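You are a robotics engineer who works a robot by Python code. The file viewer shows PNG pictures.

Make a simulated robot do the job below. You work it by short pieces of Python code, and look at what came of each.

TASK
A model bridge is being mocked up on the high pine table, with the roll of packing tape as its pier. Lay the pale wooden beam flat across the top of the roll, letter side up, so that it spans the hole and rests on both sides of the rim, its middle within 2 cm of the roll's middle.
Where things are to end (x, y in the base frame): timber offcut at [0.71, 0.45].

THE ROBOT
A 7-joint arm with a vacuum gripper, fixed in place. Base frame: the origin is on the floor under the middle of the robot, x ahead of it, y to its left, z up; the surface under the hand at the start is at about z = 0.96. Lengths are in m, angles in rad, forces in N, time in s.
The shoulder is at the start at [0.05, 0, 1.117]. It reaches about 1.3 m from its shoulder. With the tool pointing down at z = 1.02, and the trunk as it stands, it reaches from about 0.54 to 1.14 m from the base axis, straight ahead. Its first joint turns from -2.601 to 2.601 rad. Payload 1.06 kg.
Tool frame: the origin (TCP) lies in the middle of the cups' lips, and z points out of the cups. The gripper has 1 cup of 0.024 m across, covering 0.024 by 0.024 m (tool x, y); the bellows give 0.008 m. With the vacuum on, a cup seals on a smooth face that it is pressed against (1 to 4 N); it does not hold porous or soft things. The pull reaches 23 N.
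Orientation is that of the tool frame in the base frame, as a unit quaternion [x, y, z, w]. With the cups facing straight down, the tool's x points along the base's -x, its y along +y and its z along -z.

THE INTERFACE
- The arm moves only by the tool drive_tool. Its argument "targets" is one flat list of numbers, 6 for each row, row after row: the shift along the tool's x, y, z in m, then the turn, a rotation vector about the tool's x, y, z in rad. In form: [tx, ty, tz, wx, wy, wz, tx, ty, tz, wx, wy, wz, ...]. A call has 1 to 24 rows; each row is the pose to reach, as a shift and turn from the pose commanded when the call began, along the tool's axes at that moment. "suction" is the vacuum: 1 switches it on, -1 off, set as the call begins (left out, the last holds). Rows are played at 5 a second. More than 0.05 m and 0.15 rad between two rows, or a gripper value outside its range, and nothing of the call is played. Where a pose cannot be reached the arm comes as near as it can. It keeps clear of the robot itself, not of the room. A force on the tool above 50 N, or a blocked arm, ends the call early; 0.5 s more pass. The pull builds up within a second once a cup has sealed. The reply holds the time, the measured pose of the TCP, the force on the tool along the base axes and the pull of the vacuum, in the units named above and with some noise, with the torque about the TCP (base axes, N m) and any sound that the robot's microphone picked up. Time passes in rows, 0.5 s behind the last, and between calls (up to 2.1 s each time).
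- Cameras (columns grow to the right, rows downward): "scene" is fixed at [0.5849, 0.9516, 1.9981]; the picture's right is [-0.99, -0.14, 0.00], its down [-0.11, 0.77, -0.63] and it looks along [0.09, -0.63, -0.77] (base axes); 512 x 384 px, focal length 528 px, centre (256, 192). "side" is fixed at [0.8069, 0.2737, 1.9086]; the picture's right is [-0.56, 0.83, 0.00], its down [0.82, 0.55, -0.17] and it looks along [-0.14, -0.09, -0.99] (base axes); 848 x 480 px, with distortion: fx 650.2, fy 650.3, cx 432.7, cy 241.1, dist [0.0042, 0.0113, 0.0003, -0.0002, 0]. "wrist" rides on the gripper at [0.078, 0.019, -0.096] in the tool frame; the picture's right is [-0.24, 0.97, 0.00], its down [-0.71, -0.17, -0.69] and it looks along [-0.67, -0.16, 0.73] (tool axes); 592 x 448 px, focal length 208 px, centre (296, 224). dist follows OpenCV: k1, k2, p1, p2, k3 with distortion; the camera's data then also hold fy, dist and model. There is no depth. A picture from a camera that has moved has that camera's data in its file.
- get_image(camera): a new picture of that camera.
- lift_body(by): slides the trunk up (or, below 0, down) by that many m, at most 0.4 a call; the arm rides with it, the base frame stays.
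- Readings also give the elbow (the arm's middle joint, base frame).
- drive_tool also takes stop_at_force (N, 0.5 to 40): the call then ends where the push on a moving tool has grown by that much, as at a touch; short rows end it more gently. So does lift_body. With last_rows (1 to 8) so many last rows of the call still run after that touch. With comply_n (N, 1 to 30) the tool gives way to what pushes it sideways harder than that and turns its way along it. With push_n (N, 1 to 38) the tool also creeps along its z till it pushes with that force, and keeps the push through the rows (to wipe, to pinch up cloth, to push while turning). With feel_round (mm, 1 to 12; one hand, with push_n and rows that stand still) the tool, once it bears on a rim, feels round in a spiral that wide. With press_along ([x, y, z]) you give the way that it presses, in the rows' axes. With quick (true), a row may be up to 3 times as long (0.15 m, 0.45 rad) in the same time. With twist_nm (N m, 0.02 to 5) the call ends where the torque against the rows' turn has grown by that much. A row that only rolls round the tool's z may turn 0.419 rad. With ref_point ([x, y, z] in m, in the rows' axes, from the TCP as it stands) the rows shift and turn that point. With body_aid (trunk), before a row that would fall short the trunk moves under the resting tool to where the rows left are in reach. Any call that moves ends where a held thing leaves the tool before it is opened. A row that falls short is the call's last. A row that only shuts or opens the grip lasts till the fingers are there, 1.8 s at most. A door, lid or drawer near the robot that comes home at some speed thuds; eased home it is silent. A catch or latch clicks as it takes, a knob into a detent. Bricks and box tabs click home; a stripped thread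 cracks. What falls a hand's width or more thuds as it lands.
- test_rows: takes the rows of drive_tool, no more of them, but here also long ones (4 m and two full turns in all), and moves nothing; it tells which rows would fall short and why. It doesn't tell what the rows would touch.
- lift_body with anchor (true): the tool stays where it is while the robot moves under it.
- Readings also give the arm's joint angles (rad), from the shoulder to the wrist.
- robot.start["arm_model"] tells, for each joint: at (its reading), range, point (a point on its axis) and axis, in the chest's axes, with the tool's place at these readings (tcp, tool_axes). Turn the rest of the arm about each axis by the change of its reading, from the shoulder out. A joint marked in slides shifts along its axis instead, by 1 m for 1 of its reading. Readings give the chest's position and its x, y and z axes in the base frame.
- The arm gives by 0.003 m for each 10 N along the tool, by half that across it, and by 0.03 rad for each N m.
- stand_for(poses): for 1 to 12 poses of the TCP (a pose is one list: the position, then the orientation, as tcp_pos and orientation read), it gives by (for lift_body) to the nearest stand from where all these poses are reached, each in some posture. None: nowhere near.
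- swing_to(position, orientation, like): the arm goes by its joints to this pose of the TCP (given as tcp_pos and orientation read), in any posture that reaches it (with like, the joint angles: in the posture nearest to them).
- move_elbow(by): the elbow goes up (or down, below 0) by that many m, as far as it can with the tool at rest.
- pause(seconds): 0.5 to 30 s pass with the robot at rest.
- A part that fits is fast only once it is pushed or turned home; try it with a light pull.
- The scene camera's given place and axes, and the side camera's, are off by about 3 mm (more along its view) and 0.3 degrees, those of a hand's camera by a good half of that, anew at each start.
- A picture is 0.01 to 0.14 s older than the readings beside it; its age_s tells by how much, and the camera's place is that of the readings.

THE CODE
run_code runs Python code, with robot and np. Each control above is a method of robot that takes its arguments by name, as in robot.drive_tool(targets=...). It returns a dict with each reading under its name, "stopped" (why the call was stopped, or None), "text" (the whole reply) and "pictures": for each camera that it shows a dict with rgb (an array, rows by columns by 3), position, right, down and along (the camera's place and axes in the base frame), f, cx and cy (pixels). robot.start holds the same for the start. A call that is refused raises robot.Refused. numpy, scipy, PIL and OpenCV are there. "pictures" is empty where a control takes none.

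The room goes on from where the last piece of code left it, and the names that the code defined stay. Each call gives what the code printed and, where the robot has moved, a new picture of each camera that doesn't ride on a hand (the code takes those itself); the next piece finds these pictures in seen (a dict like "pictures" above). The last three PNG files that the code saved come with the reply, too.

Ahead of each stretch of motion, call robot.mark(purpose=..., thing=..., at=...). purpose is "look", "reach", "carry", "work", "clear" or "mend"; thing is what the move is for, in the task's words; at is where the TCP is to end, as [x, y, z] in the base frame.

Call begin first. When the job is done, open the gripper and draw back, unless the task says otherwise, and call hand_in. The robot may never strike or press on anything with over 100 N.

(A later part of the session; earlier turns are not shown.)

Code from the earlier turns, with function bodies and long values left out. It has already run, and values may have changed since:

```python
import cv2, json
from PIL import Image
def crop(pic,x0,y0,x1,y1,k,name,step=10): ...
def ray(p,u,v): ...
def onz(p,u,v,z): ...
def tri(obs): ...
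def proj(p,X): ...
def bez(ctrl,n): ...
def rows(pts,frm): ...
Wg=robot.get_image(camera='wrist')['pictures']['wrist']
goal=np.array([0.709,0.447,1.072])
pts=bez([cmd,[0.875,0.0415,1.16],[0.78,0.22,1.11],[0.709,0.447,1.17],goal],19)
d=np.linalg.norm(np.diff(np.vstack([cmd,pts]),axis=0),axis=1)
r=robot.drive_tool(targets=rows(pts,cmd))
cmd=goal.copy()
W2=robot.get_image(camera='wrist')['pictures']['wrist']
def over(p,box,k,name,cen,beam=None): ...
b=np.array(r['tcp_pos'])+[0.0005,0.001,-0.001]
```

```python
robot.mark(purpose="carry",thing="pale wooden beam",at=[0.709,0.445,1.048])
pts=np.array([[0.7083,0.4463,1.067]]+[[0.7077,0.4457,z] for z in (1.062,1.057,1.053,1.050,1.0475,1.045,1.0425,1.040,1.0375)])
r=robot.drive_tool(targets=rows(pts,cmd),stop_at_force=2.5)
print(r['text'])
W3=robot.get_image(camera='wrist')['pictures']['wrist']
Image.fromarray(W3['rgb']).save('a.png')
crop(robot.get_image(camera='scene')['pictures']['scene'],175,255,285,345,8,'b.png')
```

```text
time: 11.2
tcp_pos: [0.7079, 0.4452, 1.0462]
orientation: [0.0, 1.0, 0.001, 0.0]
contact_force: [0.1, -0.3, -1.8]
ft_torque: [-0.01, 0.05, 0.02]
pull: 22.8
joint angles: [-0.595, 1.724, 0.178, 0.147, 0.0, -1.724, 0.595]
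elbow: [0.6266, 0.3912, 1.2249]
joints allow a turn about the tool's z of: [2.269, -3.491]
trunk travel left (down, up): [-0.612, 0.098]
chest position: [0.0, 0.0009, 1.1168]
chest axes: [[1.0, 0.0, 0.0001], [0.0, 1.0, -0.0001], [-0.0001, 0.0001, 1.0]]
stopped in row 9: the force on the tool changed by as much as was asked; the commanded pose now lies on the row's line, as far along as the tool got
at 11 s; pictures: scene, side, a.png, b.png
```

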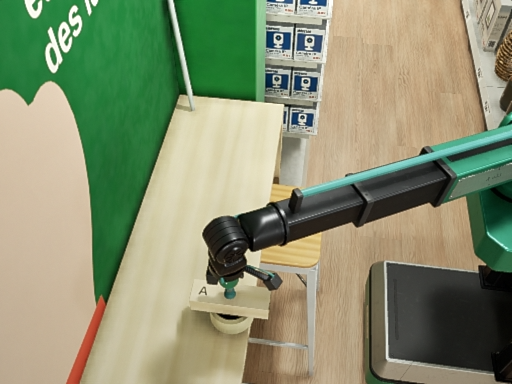

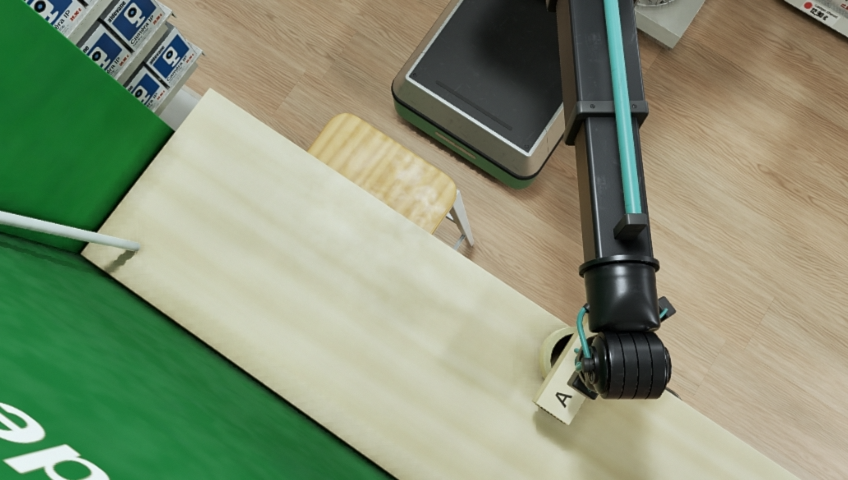

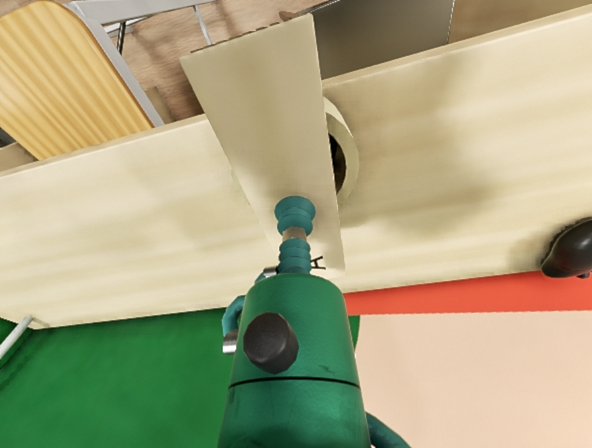

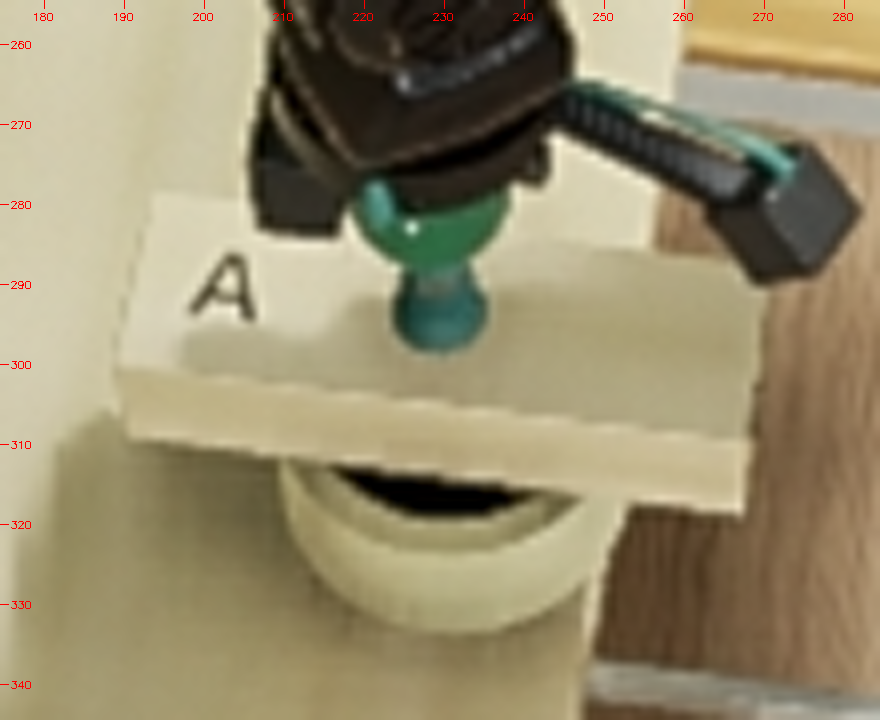

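```python
cmd=np.array([0.7077,0.4457,1.0458])
goal=np.array([0.7077,0.4457,1.20])
robot.mark(purpose="clear",thing="pale wooden beam",at=goal.tolist())
pts=np.vstack([cmd,cmd,cmd,bez([cmd,goal],7)])
print(np.diff(pts[:,2]).round(3))
r=robot.drive_tool(targets=rows(pts,cmd),suction=-1);cmd=goal.copy()
print(r['text'])
F={c:robot.get_image(camera=c)['pictures'][c] for c in('wrist','scene','side')}
b=[0.7085,0.446,1.045]
over(F['wrist'],(200,0,400,200),5,'a.png',[0.7085,0.4455,1.005],b)
over(F['scene'],(175,255,285,345),8,'b.png',[0.7085,0.4455,1.005],b)
crop(F['side'],520,285,650,435,6,'c.png')
```

```text
[0.    0.    0.011 0.025 0.027 0.027 0.027 0.025 0.011]
time: 14.1
tcp_pos: [0.7072, 0.446, 1.2011]
orientation: [0.0, 1.0, 0.001, 0.001]
contact_force: [0.0, -0.5, 0.8]
ft_torque: [0.0, 0.0, -0.01]
pull: 0.0
joint angles: [-0.595, 1.906, 0.195, 0.166, 0.0, -1.906, 0.595]
elbow: [0.6312, 0.3923, 1.3615]
joints allow a turn about the tool's z of: [2.269, -3.491]
trunk travel left (down, up): [-0.612, 0.098]
chest position: [-0.0001, 0.0009, 1.1169]
chest axes: [[1.0, 0.0, 0.0002], [0.0, 1.0, -0.0001], [-0.0002, 0.0001, 1.0]]
at 14 s; pictures: scene, side, a.png, b.png, c.png
```

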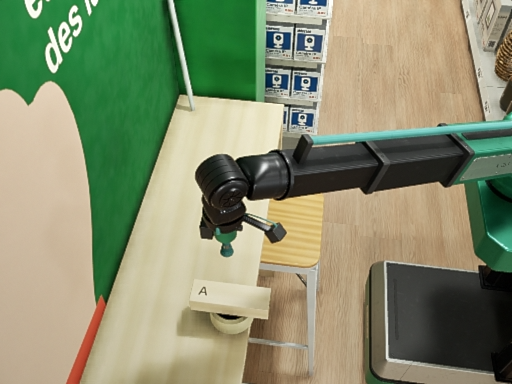

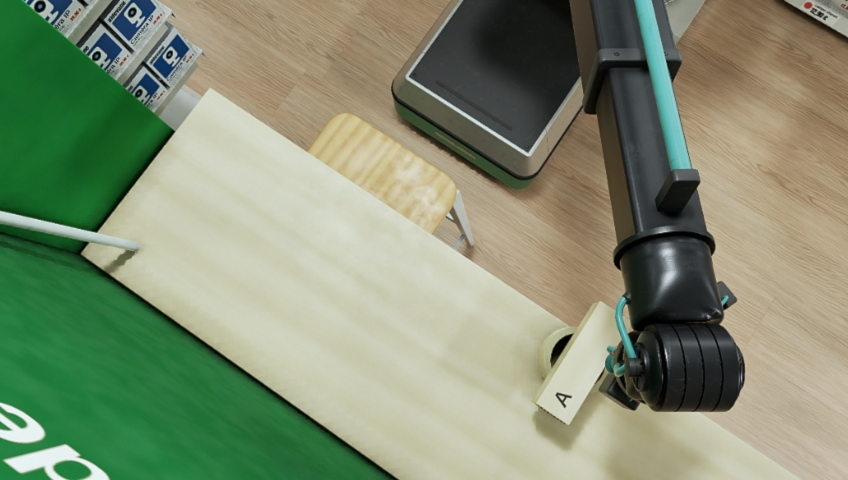

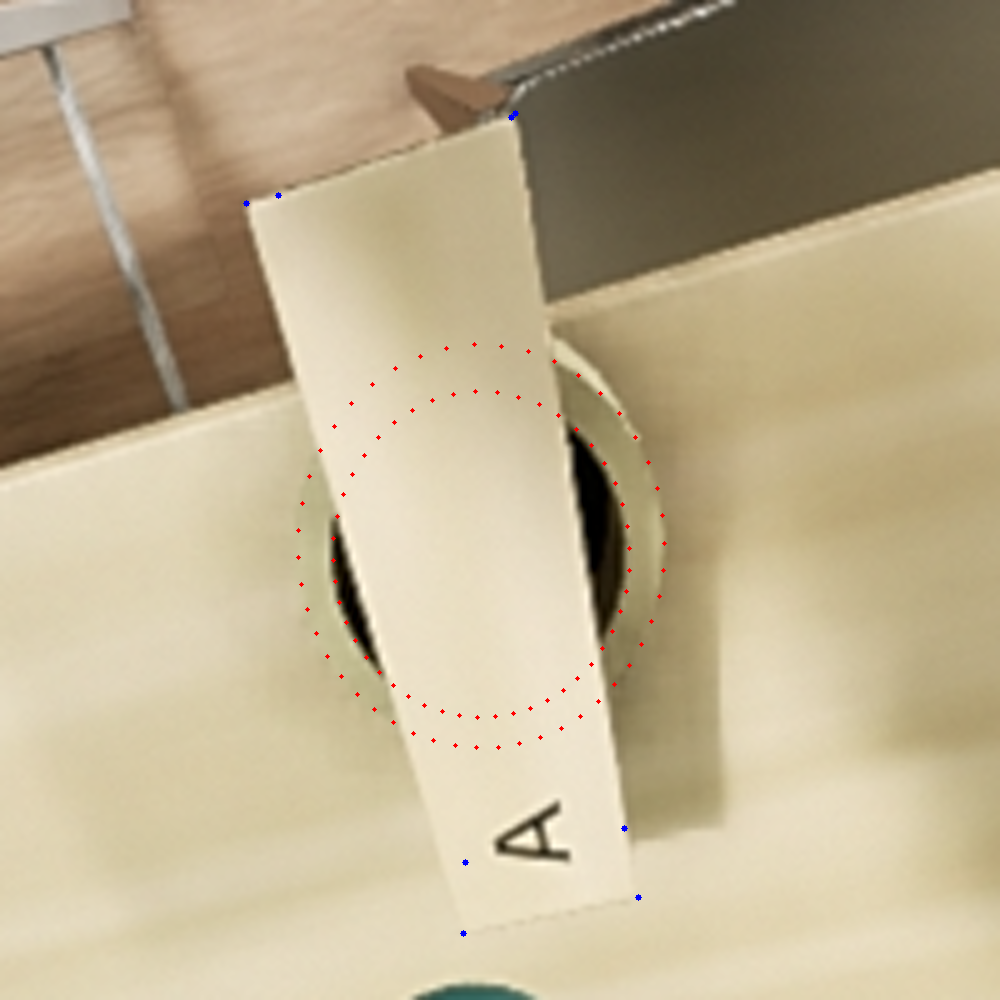

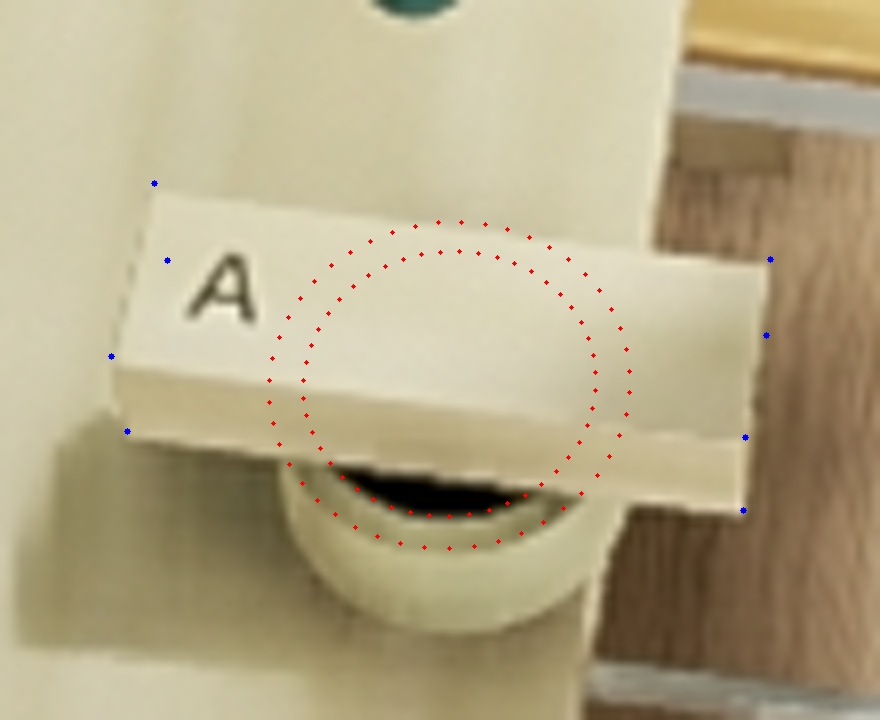

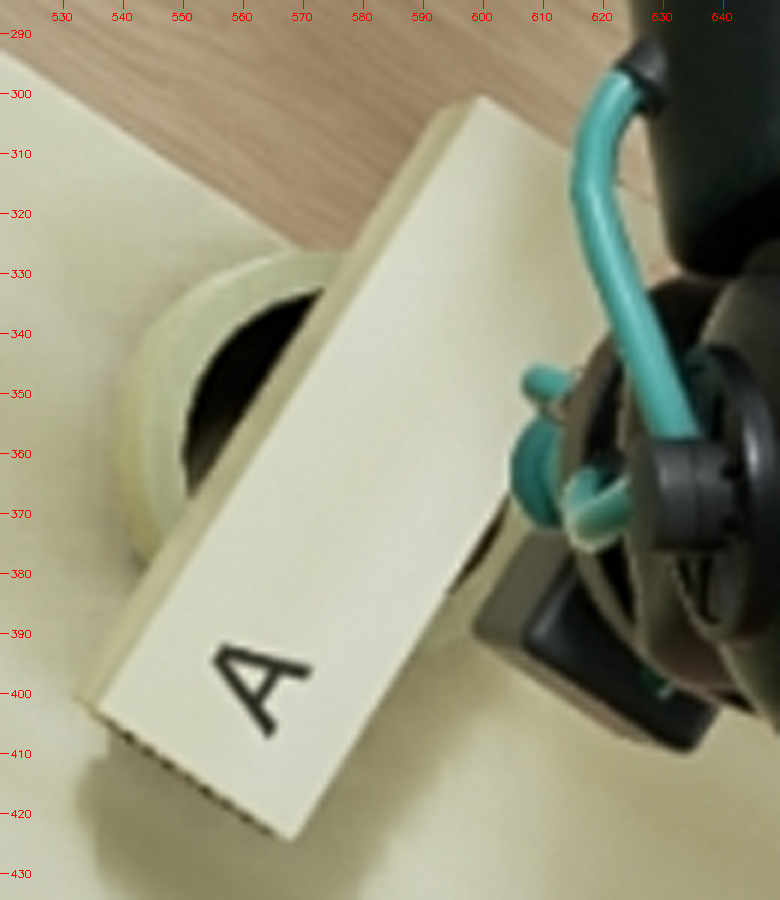

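Request:
hand_in()

```text
Handed in.
```

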